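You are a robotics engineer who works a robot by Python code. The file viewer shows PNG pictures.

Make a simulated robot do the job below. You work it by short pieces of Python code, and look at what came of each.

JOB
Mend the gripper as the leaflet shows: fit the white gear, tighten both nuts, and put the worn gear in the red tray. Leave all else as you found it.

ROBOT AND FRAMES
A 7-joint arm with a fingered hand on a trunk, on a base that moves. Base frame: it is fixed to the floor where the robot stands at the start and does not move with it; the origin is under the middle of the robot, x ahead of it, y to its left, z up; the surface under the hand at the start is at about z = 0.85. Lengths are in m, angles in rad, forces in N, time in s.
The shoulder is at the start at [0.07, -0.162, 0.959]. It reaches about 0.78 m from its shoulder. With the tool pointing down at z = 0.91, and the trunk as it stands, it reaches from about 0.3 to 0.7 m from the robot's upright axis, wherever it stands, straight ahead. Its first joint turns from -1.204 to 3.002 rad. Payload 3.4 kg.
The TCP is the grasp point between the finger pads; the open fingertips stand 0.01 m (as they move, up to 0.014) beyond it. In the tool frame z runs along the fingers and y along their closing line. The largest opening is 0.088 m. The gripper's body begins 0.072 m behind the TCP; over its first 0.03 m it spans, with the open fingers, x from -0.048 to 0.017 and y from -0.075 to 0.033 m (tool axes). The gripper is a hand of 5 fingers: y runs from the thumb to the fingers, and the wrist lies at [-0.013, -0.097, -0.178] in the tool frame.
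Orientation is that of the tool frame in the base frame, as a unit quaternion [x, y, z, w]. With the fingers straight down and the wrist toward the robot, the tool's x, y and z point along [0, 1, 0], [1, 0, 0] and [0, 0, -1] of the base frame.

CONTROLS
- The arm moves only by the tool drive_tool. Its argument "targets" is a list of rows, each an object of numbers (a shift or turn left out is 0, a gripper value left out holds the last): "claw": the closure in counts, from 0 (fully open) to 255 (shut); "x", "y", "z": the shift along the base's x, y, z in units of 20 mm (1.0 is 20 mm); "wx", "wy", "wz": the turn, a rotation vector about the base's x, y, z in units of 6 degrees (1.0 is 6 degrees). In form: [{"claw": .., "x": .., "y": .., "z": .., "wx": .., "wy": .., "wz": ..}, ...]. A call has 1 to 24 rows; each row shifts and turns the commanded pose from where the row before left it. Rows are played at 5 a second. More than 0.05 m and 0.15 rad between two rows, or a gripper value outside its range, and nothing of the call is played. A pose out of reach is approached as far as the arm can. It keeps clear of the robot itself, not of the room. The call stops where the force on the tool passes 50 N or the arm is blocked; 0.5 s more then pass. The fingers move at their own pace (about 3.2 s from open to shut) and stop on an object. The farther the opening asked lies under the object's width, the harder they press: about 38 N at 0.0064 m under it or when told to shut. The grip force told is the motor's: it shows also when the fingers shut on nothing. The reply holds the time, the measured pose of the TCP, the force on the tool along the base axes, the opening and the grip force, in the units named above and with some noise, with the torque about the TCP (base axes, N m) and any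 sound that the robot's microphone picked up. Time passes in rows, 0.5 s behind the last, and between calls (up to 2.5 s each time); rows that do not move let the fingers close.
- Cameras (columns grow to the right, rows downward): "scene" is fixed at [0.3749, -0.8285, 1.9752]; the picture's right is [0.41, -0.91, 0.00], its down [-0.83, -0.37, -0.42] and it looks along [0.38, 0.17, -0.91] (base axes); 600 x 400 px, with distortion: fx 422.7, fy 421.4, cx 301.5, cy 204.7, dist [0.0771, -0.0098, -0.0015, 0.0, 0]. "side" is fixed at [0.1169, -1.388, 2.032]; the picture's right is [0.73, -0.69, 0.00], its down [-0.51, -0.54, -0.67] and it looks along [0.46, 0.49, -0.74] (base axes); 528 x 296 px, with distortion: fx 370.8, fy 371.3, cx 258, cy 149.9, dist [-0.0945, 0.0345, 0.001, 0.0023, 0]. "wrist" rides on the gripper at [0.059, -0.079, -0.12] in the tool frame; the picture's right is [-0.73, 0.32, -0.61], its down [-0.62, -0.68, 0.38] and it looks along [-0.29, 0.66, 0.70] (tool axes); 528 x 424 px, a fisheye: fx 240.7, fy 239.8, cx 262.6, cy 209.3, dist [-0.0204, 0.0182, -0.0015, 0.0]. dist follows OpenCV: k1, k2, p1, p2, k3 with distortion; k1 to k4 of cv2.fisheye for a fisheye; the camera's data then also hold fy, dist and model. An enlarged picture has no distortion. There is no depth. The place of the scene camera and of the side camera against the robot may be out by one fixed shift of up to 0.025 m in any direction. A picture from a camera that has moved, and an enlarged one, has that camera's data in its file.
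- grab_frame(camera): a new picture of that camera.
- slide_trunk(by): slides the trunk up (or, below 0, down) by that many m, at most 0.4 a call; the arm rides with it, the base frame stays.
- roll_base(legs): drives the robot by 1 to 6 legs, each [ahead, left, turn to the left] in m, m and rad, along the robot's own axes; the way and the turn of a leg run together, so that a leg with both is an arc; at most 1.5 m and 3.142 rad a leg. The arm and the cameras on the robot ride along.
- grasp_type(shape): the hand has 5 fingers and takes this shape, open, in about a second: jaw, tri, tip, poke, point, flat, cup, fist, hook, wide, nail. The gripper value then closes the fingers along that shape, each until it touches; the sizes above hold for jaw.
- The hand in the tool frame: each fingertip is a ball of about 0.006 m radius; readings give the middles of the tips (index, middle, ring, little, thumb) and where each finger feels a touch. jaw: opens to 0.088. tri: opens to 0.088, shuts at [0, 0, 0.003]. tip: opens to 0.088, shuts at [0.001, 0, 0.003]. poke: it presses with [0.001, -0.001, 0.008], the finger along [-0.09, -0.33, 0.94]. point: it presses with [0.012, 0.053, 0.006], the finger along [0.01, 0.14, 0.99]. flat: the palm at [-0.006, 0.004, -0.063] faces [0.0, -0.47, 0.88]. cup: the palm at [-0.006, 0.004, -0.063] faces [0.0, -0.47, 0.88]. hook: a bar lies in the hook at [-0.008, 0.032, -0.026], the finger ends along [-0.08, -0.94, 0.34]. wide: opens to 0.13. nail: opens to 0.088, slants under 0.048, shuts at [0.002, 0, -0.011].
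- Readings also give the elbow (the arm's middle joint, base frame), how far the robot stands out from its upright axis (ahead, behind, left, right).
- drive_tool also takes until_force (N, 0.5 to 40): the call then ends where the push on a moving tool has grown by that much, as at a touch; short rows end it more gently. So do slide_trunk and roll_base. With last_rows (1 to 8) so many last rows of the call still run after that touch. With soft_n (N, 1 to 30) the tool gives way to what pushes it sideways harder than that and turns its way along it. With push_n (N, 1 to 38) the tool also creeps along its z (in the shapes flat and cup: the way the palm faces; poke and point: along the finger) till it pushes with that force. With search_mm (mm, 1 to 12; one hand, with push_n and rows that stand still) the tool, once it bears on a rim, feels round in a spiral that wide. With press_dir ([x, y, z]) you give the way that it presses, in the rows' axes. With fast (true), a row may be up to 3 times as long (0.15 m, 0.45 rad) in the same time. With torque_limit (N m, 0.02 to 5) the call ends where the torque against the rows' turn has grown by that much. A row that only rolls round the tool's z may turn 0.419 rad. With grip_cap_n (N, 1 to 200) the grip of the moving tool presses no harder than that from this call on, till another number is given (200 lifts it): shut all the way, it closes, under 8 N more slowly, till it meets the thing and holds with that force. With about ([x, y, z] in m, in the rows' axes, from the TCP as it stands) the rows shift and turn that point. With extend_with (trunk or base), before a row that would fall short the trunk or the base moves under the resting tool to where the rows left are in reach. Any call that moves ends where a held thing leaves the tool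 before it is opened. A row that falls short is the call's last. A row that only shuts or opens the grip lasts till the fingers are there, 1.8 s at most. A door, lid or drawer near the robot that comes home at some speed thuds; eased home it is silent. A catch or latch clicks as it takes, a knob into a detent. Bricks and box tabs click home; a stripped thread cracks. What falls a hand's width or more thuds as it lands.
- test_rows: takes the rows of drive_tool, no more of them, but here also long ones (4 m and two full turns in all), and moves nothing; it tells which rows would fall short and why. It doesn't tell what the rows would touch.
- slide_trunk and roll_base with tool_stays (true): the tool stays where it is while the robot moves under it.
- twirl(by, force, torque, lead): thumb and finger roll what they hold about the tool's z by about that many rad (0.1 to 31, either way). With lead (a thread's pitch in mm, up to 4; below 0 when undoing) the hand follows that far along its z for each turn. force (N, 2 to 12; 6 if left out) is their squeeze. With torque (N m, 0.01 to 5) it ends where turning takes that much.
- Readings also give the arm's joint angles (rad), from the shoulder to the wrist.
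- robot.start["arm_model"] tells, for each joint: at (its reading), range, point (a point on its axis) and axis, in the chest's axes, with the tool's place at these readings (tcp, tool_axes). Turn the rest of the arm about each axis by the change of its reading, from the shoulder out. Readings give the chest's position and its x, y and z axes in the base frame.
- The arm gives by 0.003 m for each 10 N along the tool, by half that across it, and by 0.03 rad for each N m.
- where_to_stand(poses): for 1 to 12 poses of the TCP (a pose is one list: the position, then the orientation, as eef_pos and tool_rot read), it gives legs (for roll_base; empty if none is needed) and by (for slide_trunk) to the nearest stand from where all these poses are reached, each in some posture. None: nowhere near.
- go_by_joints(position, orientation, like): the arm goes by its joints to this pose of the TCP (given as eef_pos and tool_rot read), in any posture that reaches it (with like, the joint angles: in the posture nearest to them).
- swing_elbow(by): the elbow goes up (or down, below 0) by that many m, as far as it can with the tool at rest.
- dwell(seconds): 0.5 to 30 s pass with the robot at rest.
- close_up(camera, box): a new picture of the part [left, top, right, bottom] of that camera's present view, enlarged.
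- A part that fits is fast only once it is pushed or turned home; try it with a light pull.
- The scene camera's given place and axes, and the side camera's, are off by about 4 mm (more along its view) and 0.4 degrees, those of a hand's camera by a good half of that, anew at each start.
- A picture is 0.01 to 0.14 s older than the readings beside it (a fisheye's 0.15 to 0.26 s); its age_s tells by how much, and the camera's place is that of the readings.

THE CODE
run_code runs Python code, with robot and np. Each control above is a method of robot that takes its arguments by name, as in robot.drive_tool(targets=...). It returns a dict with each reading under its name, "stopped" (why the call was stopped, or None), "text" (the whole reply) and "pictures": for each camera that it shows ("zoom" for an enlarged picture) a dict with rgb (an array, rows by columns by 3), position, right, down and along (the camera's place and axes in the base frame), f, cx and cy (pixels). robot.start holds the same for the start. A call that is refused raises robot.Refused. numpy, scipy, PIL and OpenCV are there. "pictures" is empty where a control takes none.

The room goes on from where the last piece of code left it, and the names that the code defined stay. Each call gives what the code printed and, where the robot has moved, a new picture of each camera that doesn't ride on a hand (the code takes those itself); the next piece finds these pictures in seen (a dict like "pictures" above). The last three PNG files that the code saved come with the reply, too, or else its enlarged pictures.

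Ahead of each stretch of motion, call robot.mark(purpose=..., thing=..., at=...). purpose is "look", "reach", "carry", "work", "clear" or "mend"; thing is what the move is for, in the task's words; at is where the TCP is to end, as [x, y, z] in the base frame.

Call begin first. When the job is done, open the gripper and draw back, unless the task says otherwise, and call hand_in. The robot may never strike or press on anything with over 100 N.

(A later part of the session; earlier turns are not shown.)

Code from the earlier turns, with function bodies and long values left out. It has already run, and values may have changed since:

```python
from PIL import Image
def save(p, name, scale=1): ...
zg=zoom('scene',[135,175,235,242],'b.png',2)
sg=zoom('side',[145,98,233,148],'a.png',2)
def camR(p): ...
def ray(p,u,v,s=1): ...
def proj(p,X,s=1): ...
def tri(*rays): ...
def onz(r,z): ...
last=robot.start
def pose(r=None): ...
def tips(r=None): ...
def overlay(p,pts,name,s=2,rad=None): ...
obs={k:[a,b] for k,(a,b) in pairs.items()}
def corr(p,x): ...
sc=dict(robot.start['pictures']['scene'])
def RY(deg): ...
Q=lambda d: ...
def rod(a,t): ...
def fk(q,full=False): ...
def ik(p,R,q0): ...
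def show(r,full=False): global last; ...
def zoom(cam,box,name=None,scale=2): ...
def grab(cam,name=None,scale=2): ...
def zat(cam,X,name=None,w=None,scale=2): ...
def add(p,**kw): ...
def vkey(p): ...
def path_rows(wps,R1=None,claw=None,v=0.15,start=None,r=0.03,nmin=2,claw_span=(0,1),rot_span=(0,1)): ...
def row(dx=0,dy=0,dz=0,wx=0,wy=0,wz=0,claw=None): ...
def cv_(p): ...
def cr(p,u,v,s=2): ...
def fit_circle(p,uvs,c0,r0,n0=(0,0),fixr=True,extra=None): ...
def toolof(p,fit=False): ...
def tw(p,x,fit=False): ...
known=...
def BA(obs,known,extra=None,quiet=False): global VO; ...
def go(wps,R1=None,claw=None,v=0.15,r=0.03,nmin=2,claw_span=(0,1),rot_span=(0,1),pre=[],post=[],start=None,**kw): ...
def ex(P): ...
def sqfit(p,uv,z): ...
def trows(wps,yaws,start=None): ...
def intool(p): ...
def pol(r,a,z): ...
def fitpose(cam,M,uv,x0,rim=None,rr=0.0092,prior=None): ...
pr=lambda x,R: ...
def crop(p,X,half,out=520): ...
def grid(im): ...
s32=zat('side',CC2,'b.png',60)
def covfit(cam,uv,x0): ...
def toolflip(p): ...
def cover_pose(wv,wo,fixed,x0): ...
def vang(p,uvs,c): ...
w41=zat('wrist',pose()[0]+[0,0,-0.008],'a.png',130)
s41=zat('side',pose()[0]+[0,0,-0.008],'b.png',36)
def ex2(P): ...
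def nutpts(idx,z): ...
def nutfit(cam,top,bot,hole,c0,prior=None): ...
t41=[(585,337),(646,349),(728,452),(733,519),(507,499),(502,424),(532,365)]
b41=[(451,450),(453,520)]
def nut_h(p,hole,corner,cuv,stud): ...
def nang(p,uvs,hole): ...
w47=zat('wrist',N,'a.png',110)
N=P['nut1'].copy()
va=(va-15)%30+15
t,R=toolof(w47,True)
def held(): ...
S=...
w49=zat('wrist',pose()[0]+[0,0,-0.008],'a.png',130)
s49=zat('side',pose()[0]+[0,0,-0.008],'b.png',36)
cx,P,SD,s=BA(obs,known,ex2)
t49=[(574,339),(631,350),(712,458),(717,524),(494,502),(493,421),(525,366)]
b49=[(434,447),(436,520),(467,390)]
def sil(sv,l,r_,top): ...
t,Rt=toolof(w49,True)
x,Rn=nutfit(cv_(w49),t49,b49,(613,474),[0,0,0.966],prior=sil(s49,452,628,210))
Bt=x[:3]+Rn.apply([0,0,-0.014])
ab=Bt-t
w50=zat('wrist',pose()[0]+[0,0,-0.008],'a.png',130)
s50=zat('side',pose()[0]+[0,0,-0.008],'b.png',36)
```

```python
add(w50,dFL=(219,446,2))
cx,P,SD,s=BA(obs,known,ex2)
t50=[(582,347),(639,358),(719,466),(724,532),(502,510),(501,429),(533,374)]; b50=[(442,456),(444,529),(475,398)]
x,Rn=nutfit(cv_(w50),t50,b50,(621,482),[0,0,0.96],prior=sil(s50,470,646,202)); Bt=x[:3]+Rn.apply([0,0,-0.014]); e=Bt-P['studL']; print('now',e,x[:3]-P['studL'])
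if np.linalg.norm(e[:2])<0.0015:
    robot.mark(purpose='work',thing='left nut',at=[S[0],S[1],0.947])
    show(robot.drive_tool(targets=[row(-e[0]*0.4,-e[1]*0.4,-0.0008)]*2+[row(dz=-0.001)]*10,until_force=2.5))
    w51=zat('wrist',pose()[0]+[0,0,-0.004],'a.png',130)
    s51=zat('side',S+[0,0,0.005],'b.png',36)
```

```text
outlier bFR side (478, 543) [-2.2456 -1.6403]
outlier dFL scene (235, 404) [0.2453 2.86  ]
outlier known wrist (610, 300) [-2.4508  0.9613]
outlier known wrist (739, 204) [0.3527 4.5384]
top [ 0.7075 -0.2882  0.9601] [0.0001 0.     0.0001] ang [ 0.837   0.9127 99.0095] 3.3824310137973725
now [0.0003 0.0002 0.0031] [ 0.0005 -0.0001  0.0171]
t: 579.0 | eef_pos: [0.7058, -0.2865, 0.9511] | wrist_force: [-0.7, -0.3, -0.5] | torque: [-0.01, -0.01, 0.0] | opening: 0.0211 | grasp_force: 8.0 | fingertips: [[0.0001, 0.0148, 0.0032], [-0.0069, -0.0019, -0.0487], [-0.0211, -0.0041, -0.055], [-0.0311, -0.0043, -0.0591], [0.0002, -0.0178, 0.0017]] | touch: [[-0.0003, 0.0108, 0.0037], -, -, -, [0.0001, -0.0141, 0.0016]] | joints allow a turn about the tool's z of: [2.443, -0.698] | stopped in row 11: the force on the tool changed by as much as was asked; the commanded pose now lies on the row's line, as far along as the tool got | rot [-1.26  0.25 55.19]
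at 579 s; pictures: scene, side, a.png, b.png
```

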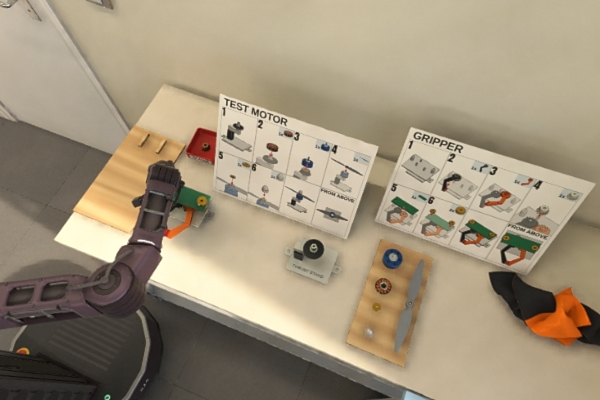

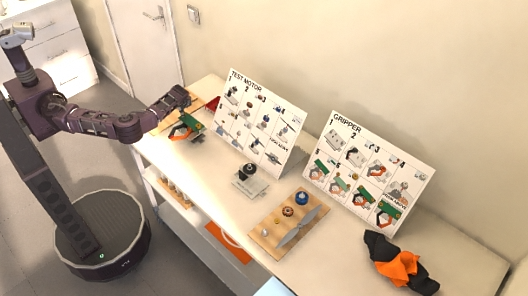

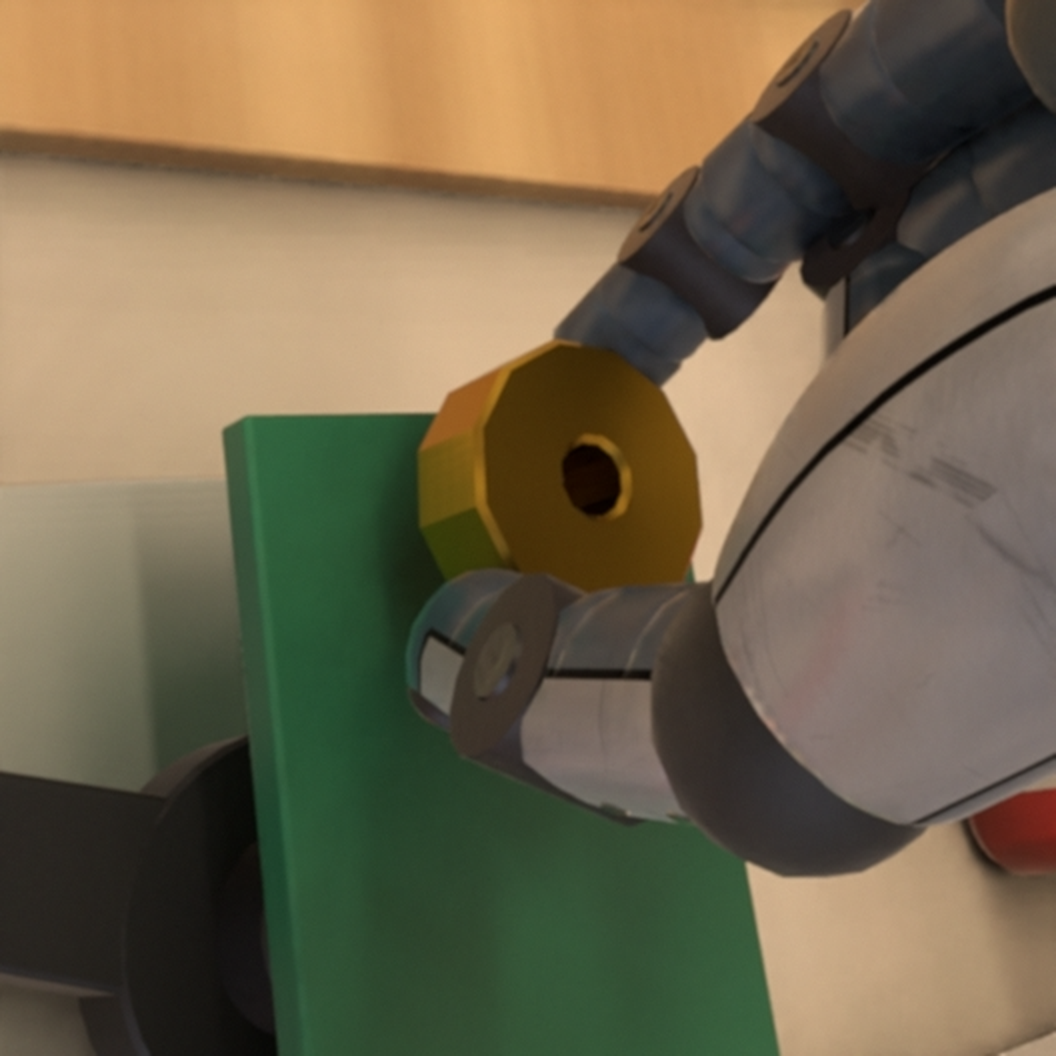

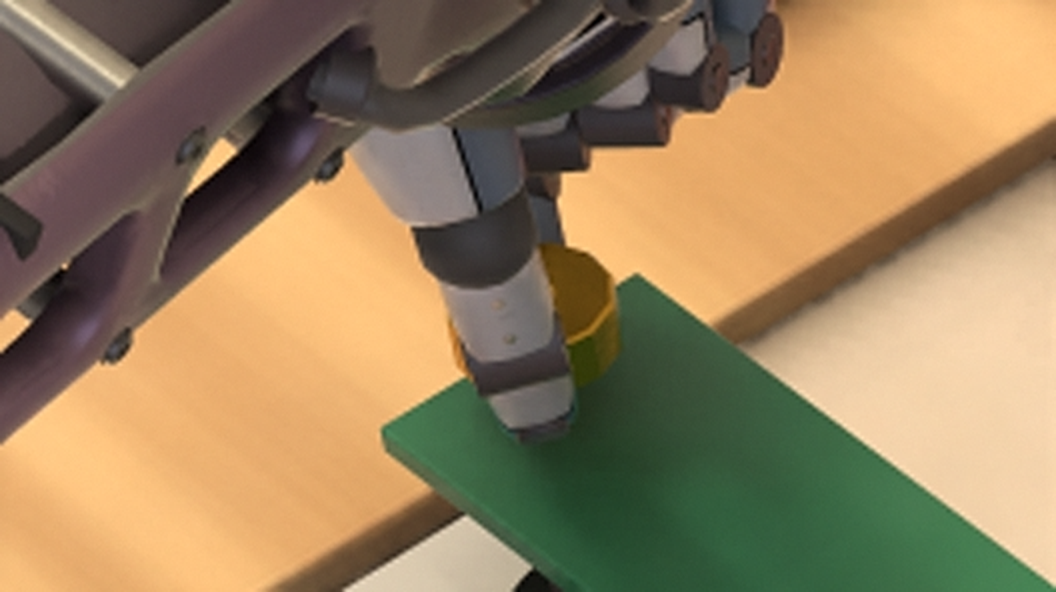

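```python
nut_h(w51,(597,475),'dFL',(245,415),'studL')
show(robot.twirl(by=20,lead=1.0,torque=0.15))
w52=zat('wrist',pose()[0]+[0,0,-0.004],'a.png',130)
s52=zat('side',S+[0,0,0.005],'b.png',36)
```

```text
nut top 0.9517765715826852 miss 1.9925958194892944e-05 tcp [ 0.7055 -0.2884  0.9511] tcp-nut [-0.0015 -0.0002 -0.0007]
t: 645.3 | eef_pos: [0.7056, -0.2875, 0.9455] | wrist_force: [-1.3, 0.4, 0.8] | torque: [-0.01, 0.01, -0.02] | opening: 0.0417 | grasp_force: 0.1 | fingertips: [[0.0003, 0.027, 0.0027], [-0.0066, -0.0033, -0.0396], [-0.0207, -0.0062, -0.047], [-0.0306, -0.0069, -0.0523], [-0.0001, -0.028, 0.0019]] | fingers rolled: 19.827 | strokes: 28 | stopped: the twist at the wrist rose to the torque asked for | rot [-1.68  0.5  54.61]
at 645 s; pictures: scene, side, a.png, b.png
```

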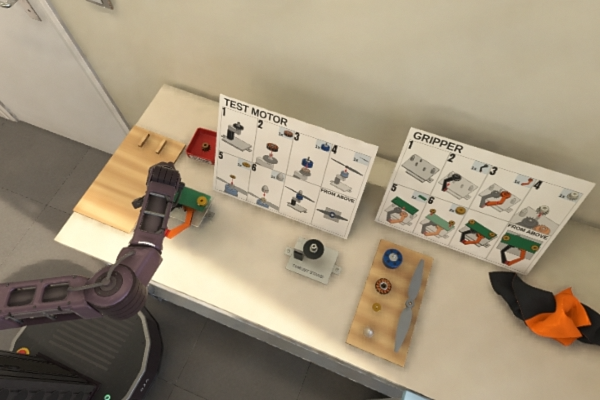

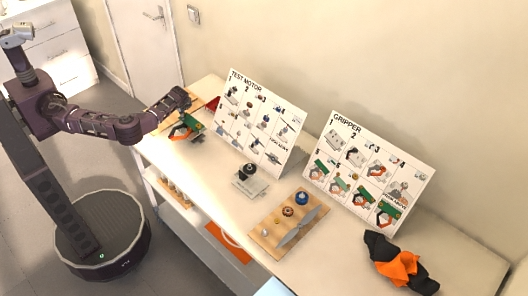

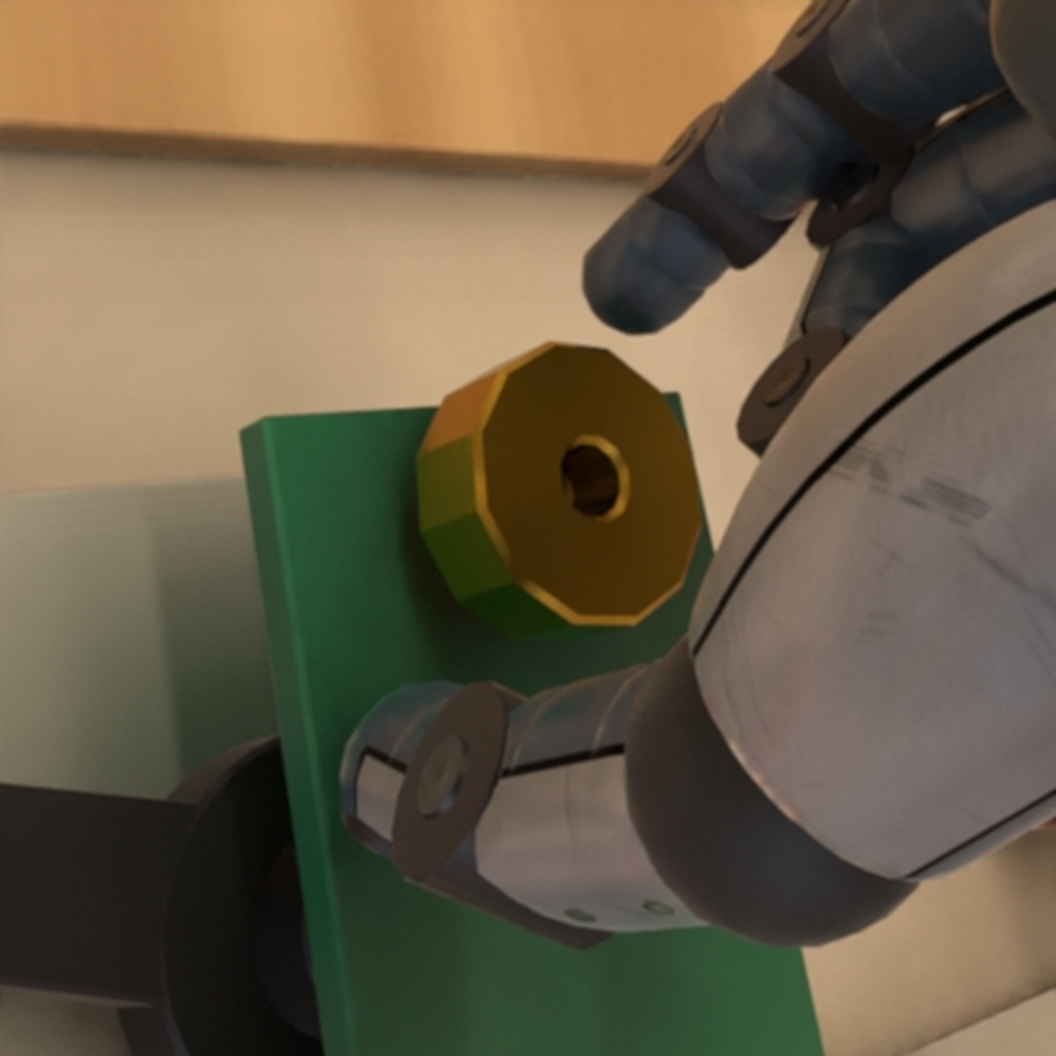

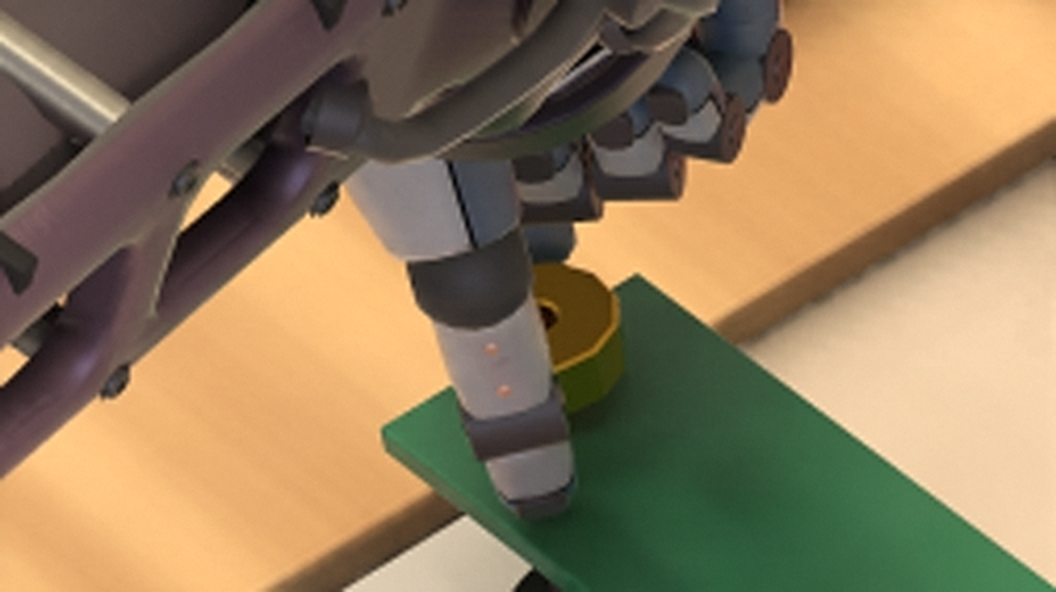

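```python
nut_h(w52,(595,478),'dFL',(263,417),'studL'); nut_h(w52,(595,478),'dBL',(680,391),'studL')
print(nang(w52,[(549,341),(606,348),(499,371),(471,434),(475,513),(514,582),(571,624),(634,626),(683,590),(703,524)],(595,478)))
Xc=P['nutL']+[0,0,-0.005]
Image.fromarray(np.hstack([grid(crop(p,Xc,0.022)) for p in (sg,s52)])).save('c.png')
```

```text
nut top 0.9478921650820064 miss 0.0008150384100635107 tcp [ 0.705  -0.2877  0.9453] tcp-nut [-0.0019 -0.     -0.0026]
nut top 0.948463698924024 miss 0.0006009201418962891 tcp [ 0.7057 -0.289   0.9455] tcp-nut [-0.0014 -0.0006 -0.003 ]
11.356683084071783
at 645 s; pictures: c.png
```

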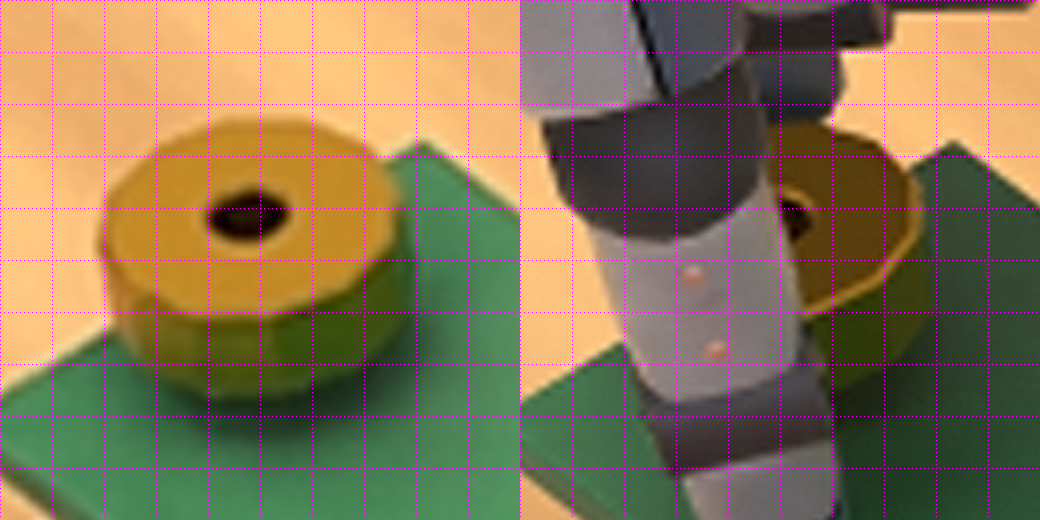

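```python
robot.mark(purpose='clear',thing='left nut',at=[0.66,-0.17,1.07])
p=pose()[0]
go([[p[0],p[1],1.02],[0.66,-0.17,1.07]],RY(10),claw=0,claw_span=(0.3,1),v=0.09,r=0.03,rot_span=(0.2,1))
zf=zoom('scene',[135,175,235,242],None); sf=zoom('side',[145,98,233,148],None)
zoom('scene',[60,110,240,250],'a.png')
Image.fromarray(np.vstack([np.hstack([grid(crop(p,P[k]+[0,0,-0.005],0.022,416)) for k in('nutL','nutR') for p in pr_]) for pr_ in ((zg,zf),(sg,sf))])).save('b.png')
fs=grab('scene')
Image.fromarray(np.hstack([fs['rgb'],np.clip(np.abs(fs['rgb'].astype(int)-sc['rgb'])*3,0,255).astype(np.uint8)])).save('c.png')
```

```text
t: 648.7 | eef_pos: [0.6605, -0.1708, 1.071] | wrist_force: [0.1, 0.3, -0.4] | torque: [0.01, -0.02, -0.01] | opening: 0.0831 | grasp_force: 0.1 | fingertips: [[0.0011, 0.0485, 0.0023], [-0.0066, -0.0033, -0.0396], [-0.0207, -0.0062, -0.047], [-0.0306, -0.0069, -0.0523], [0.0, -0.0497, 0.0006]] | joints allow a turn about the tool's z of: [1.571, -1.745] | rot [ 0.16  0.   10.55]
at 649 s; pictures: scene, side, a.png, b.png, c.png
```

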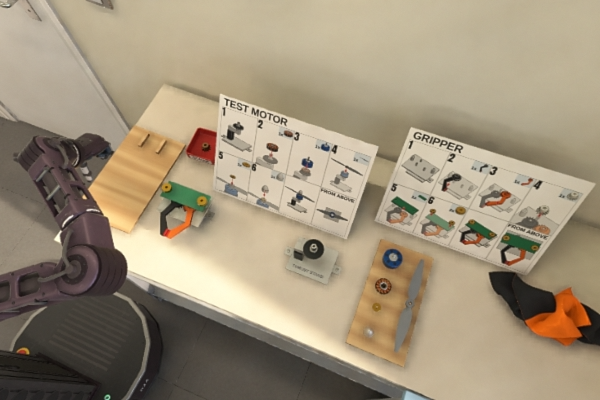

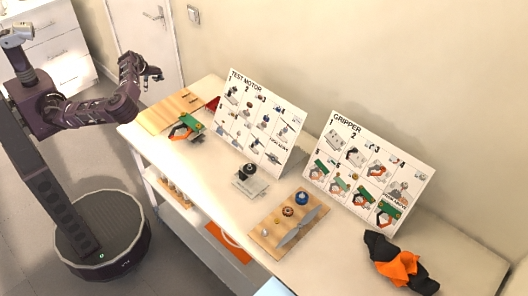

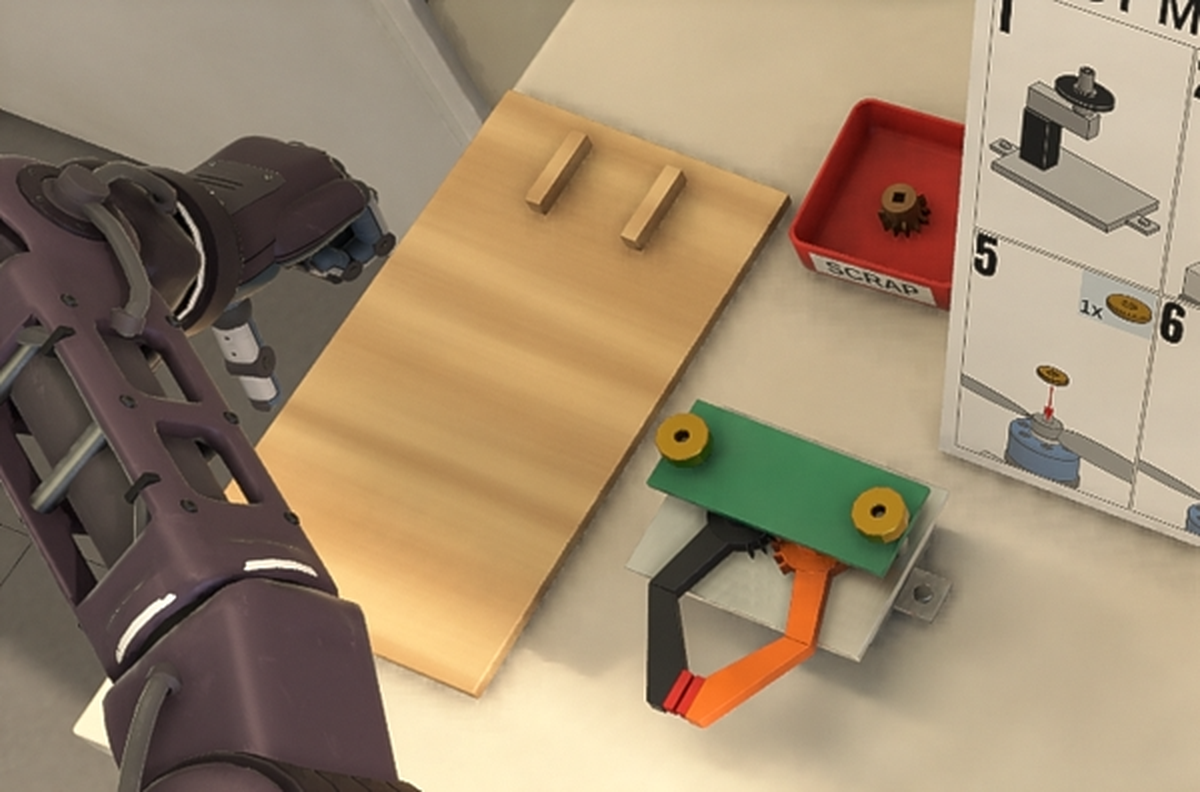

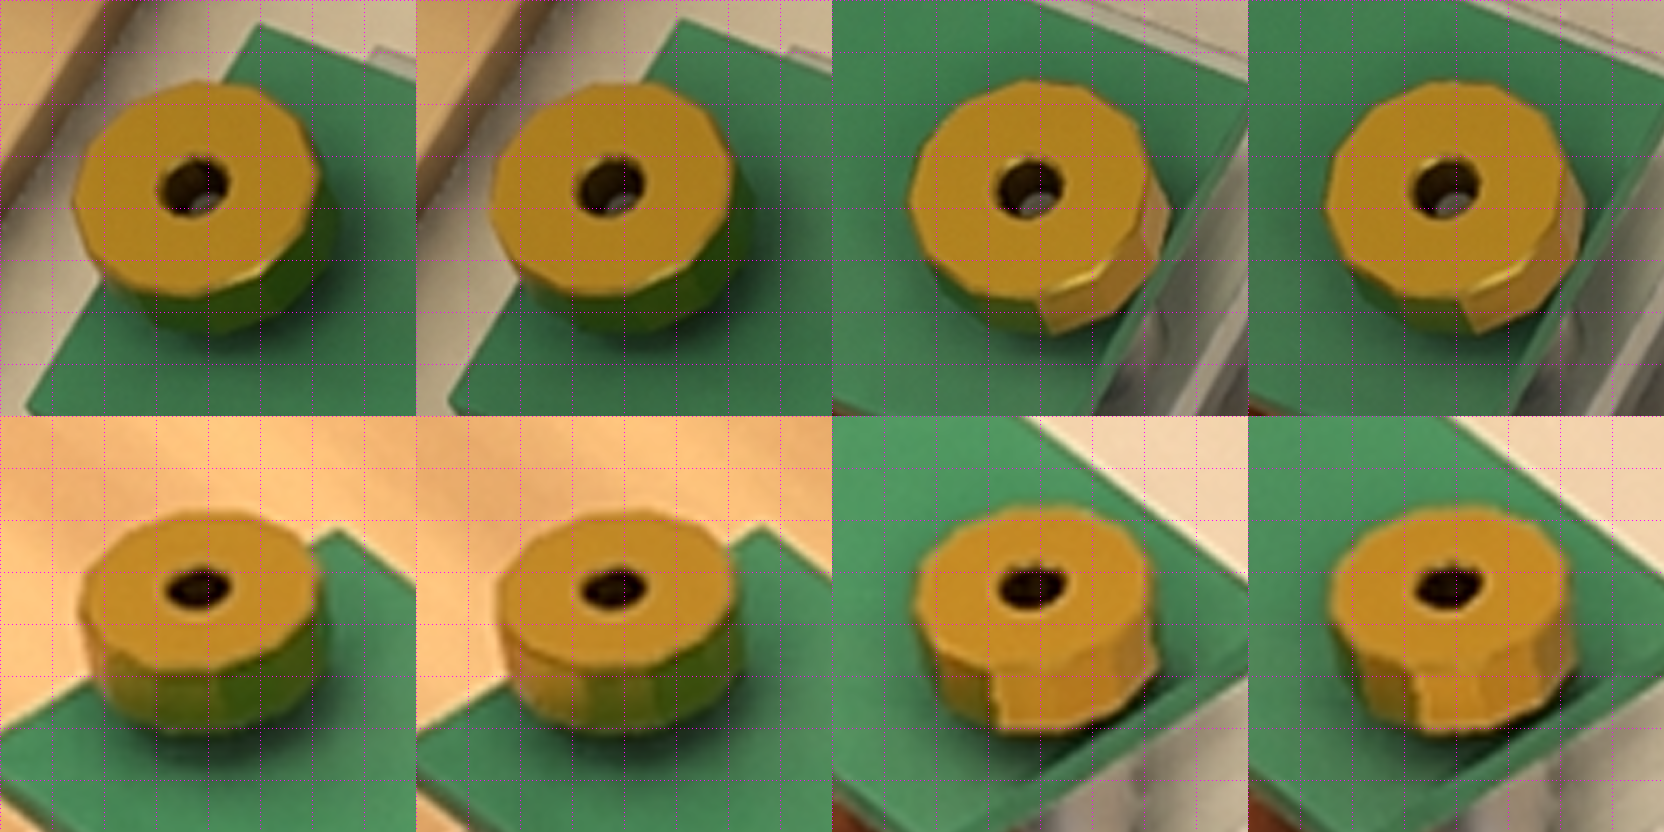

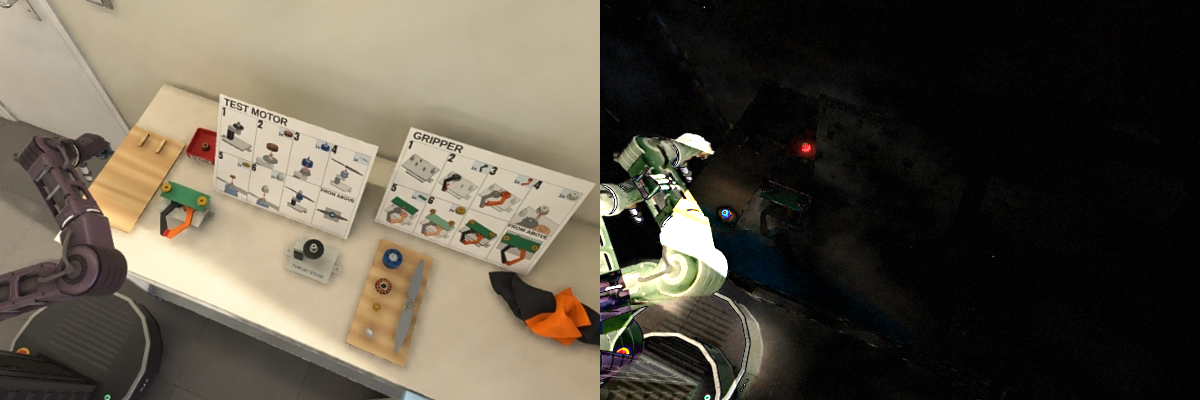

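Request:
hand_in()

```text
Handed in.
```

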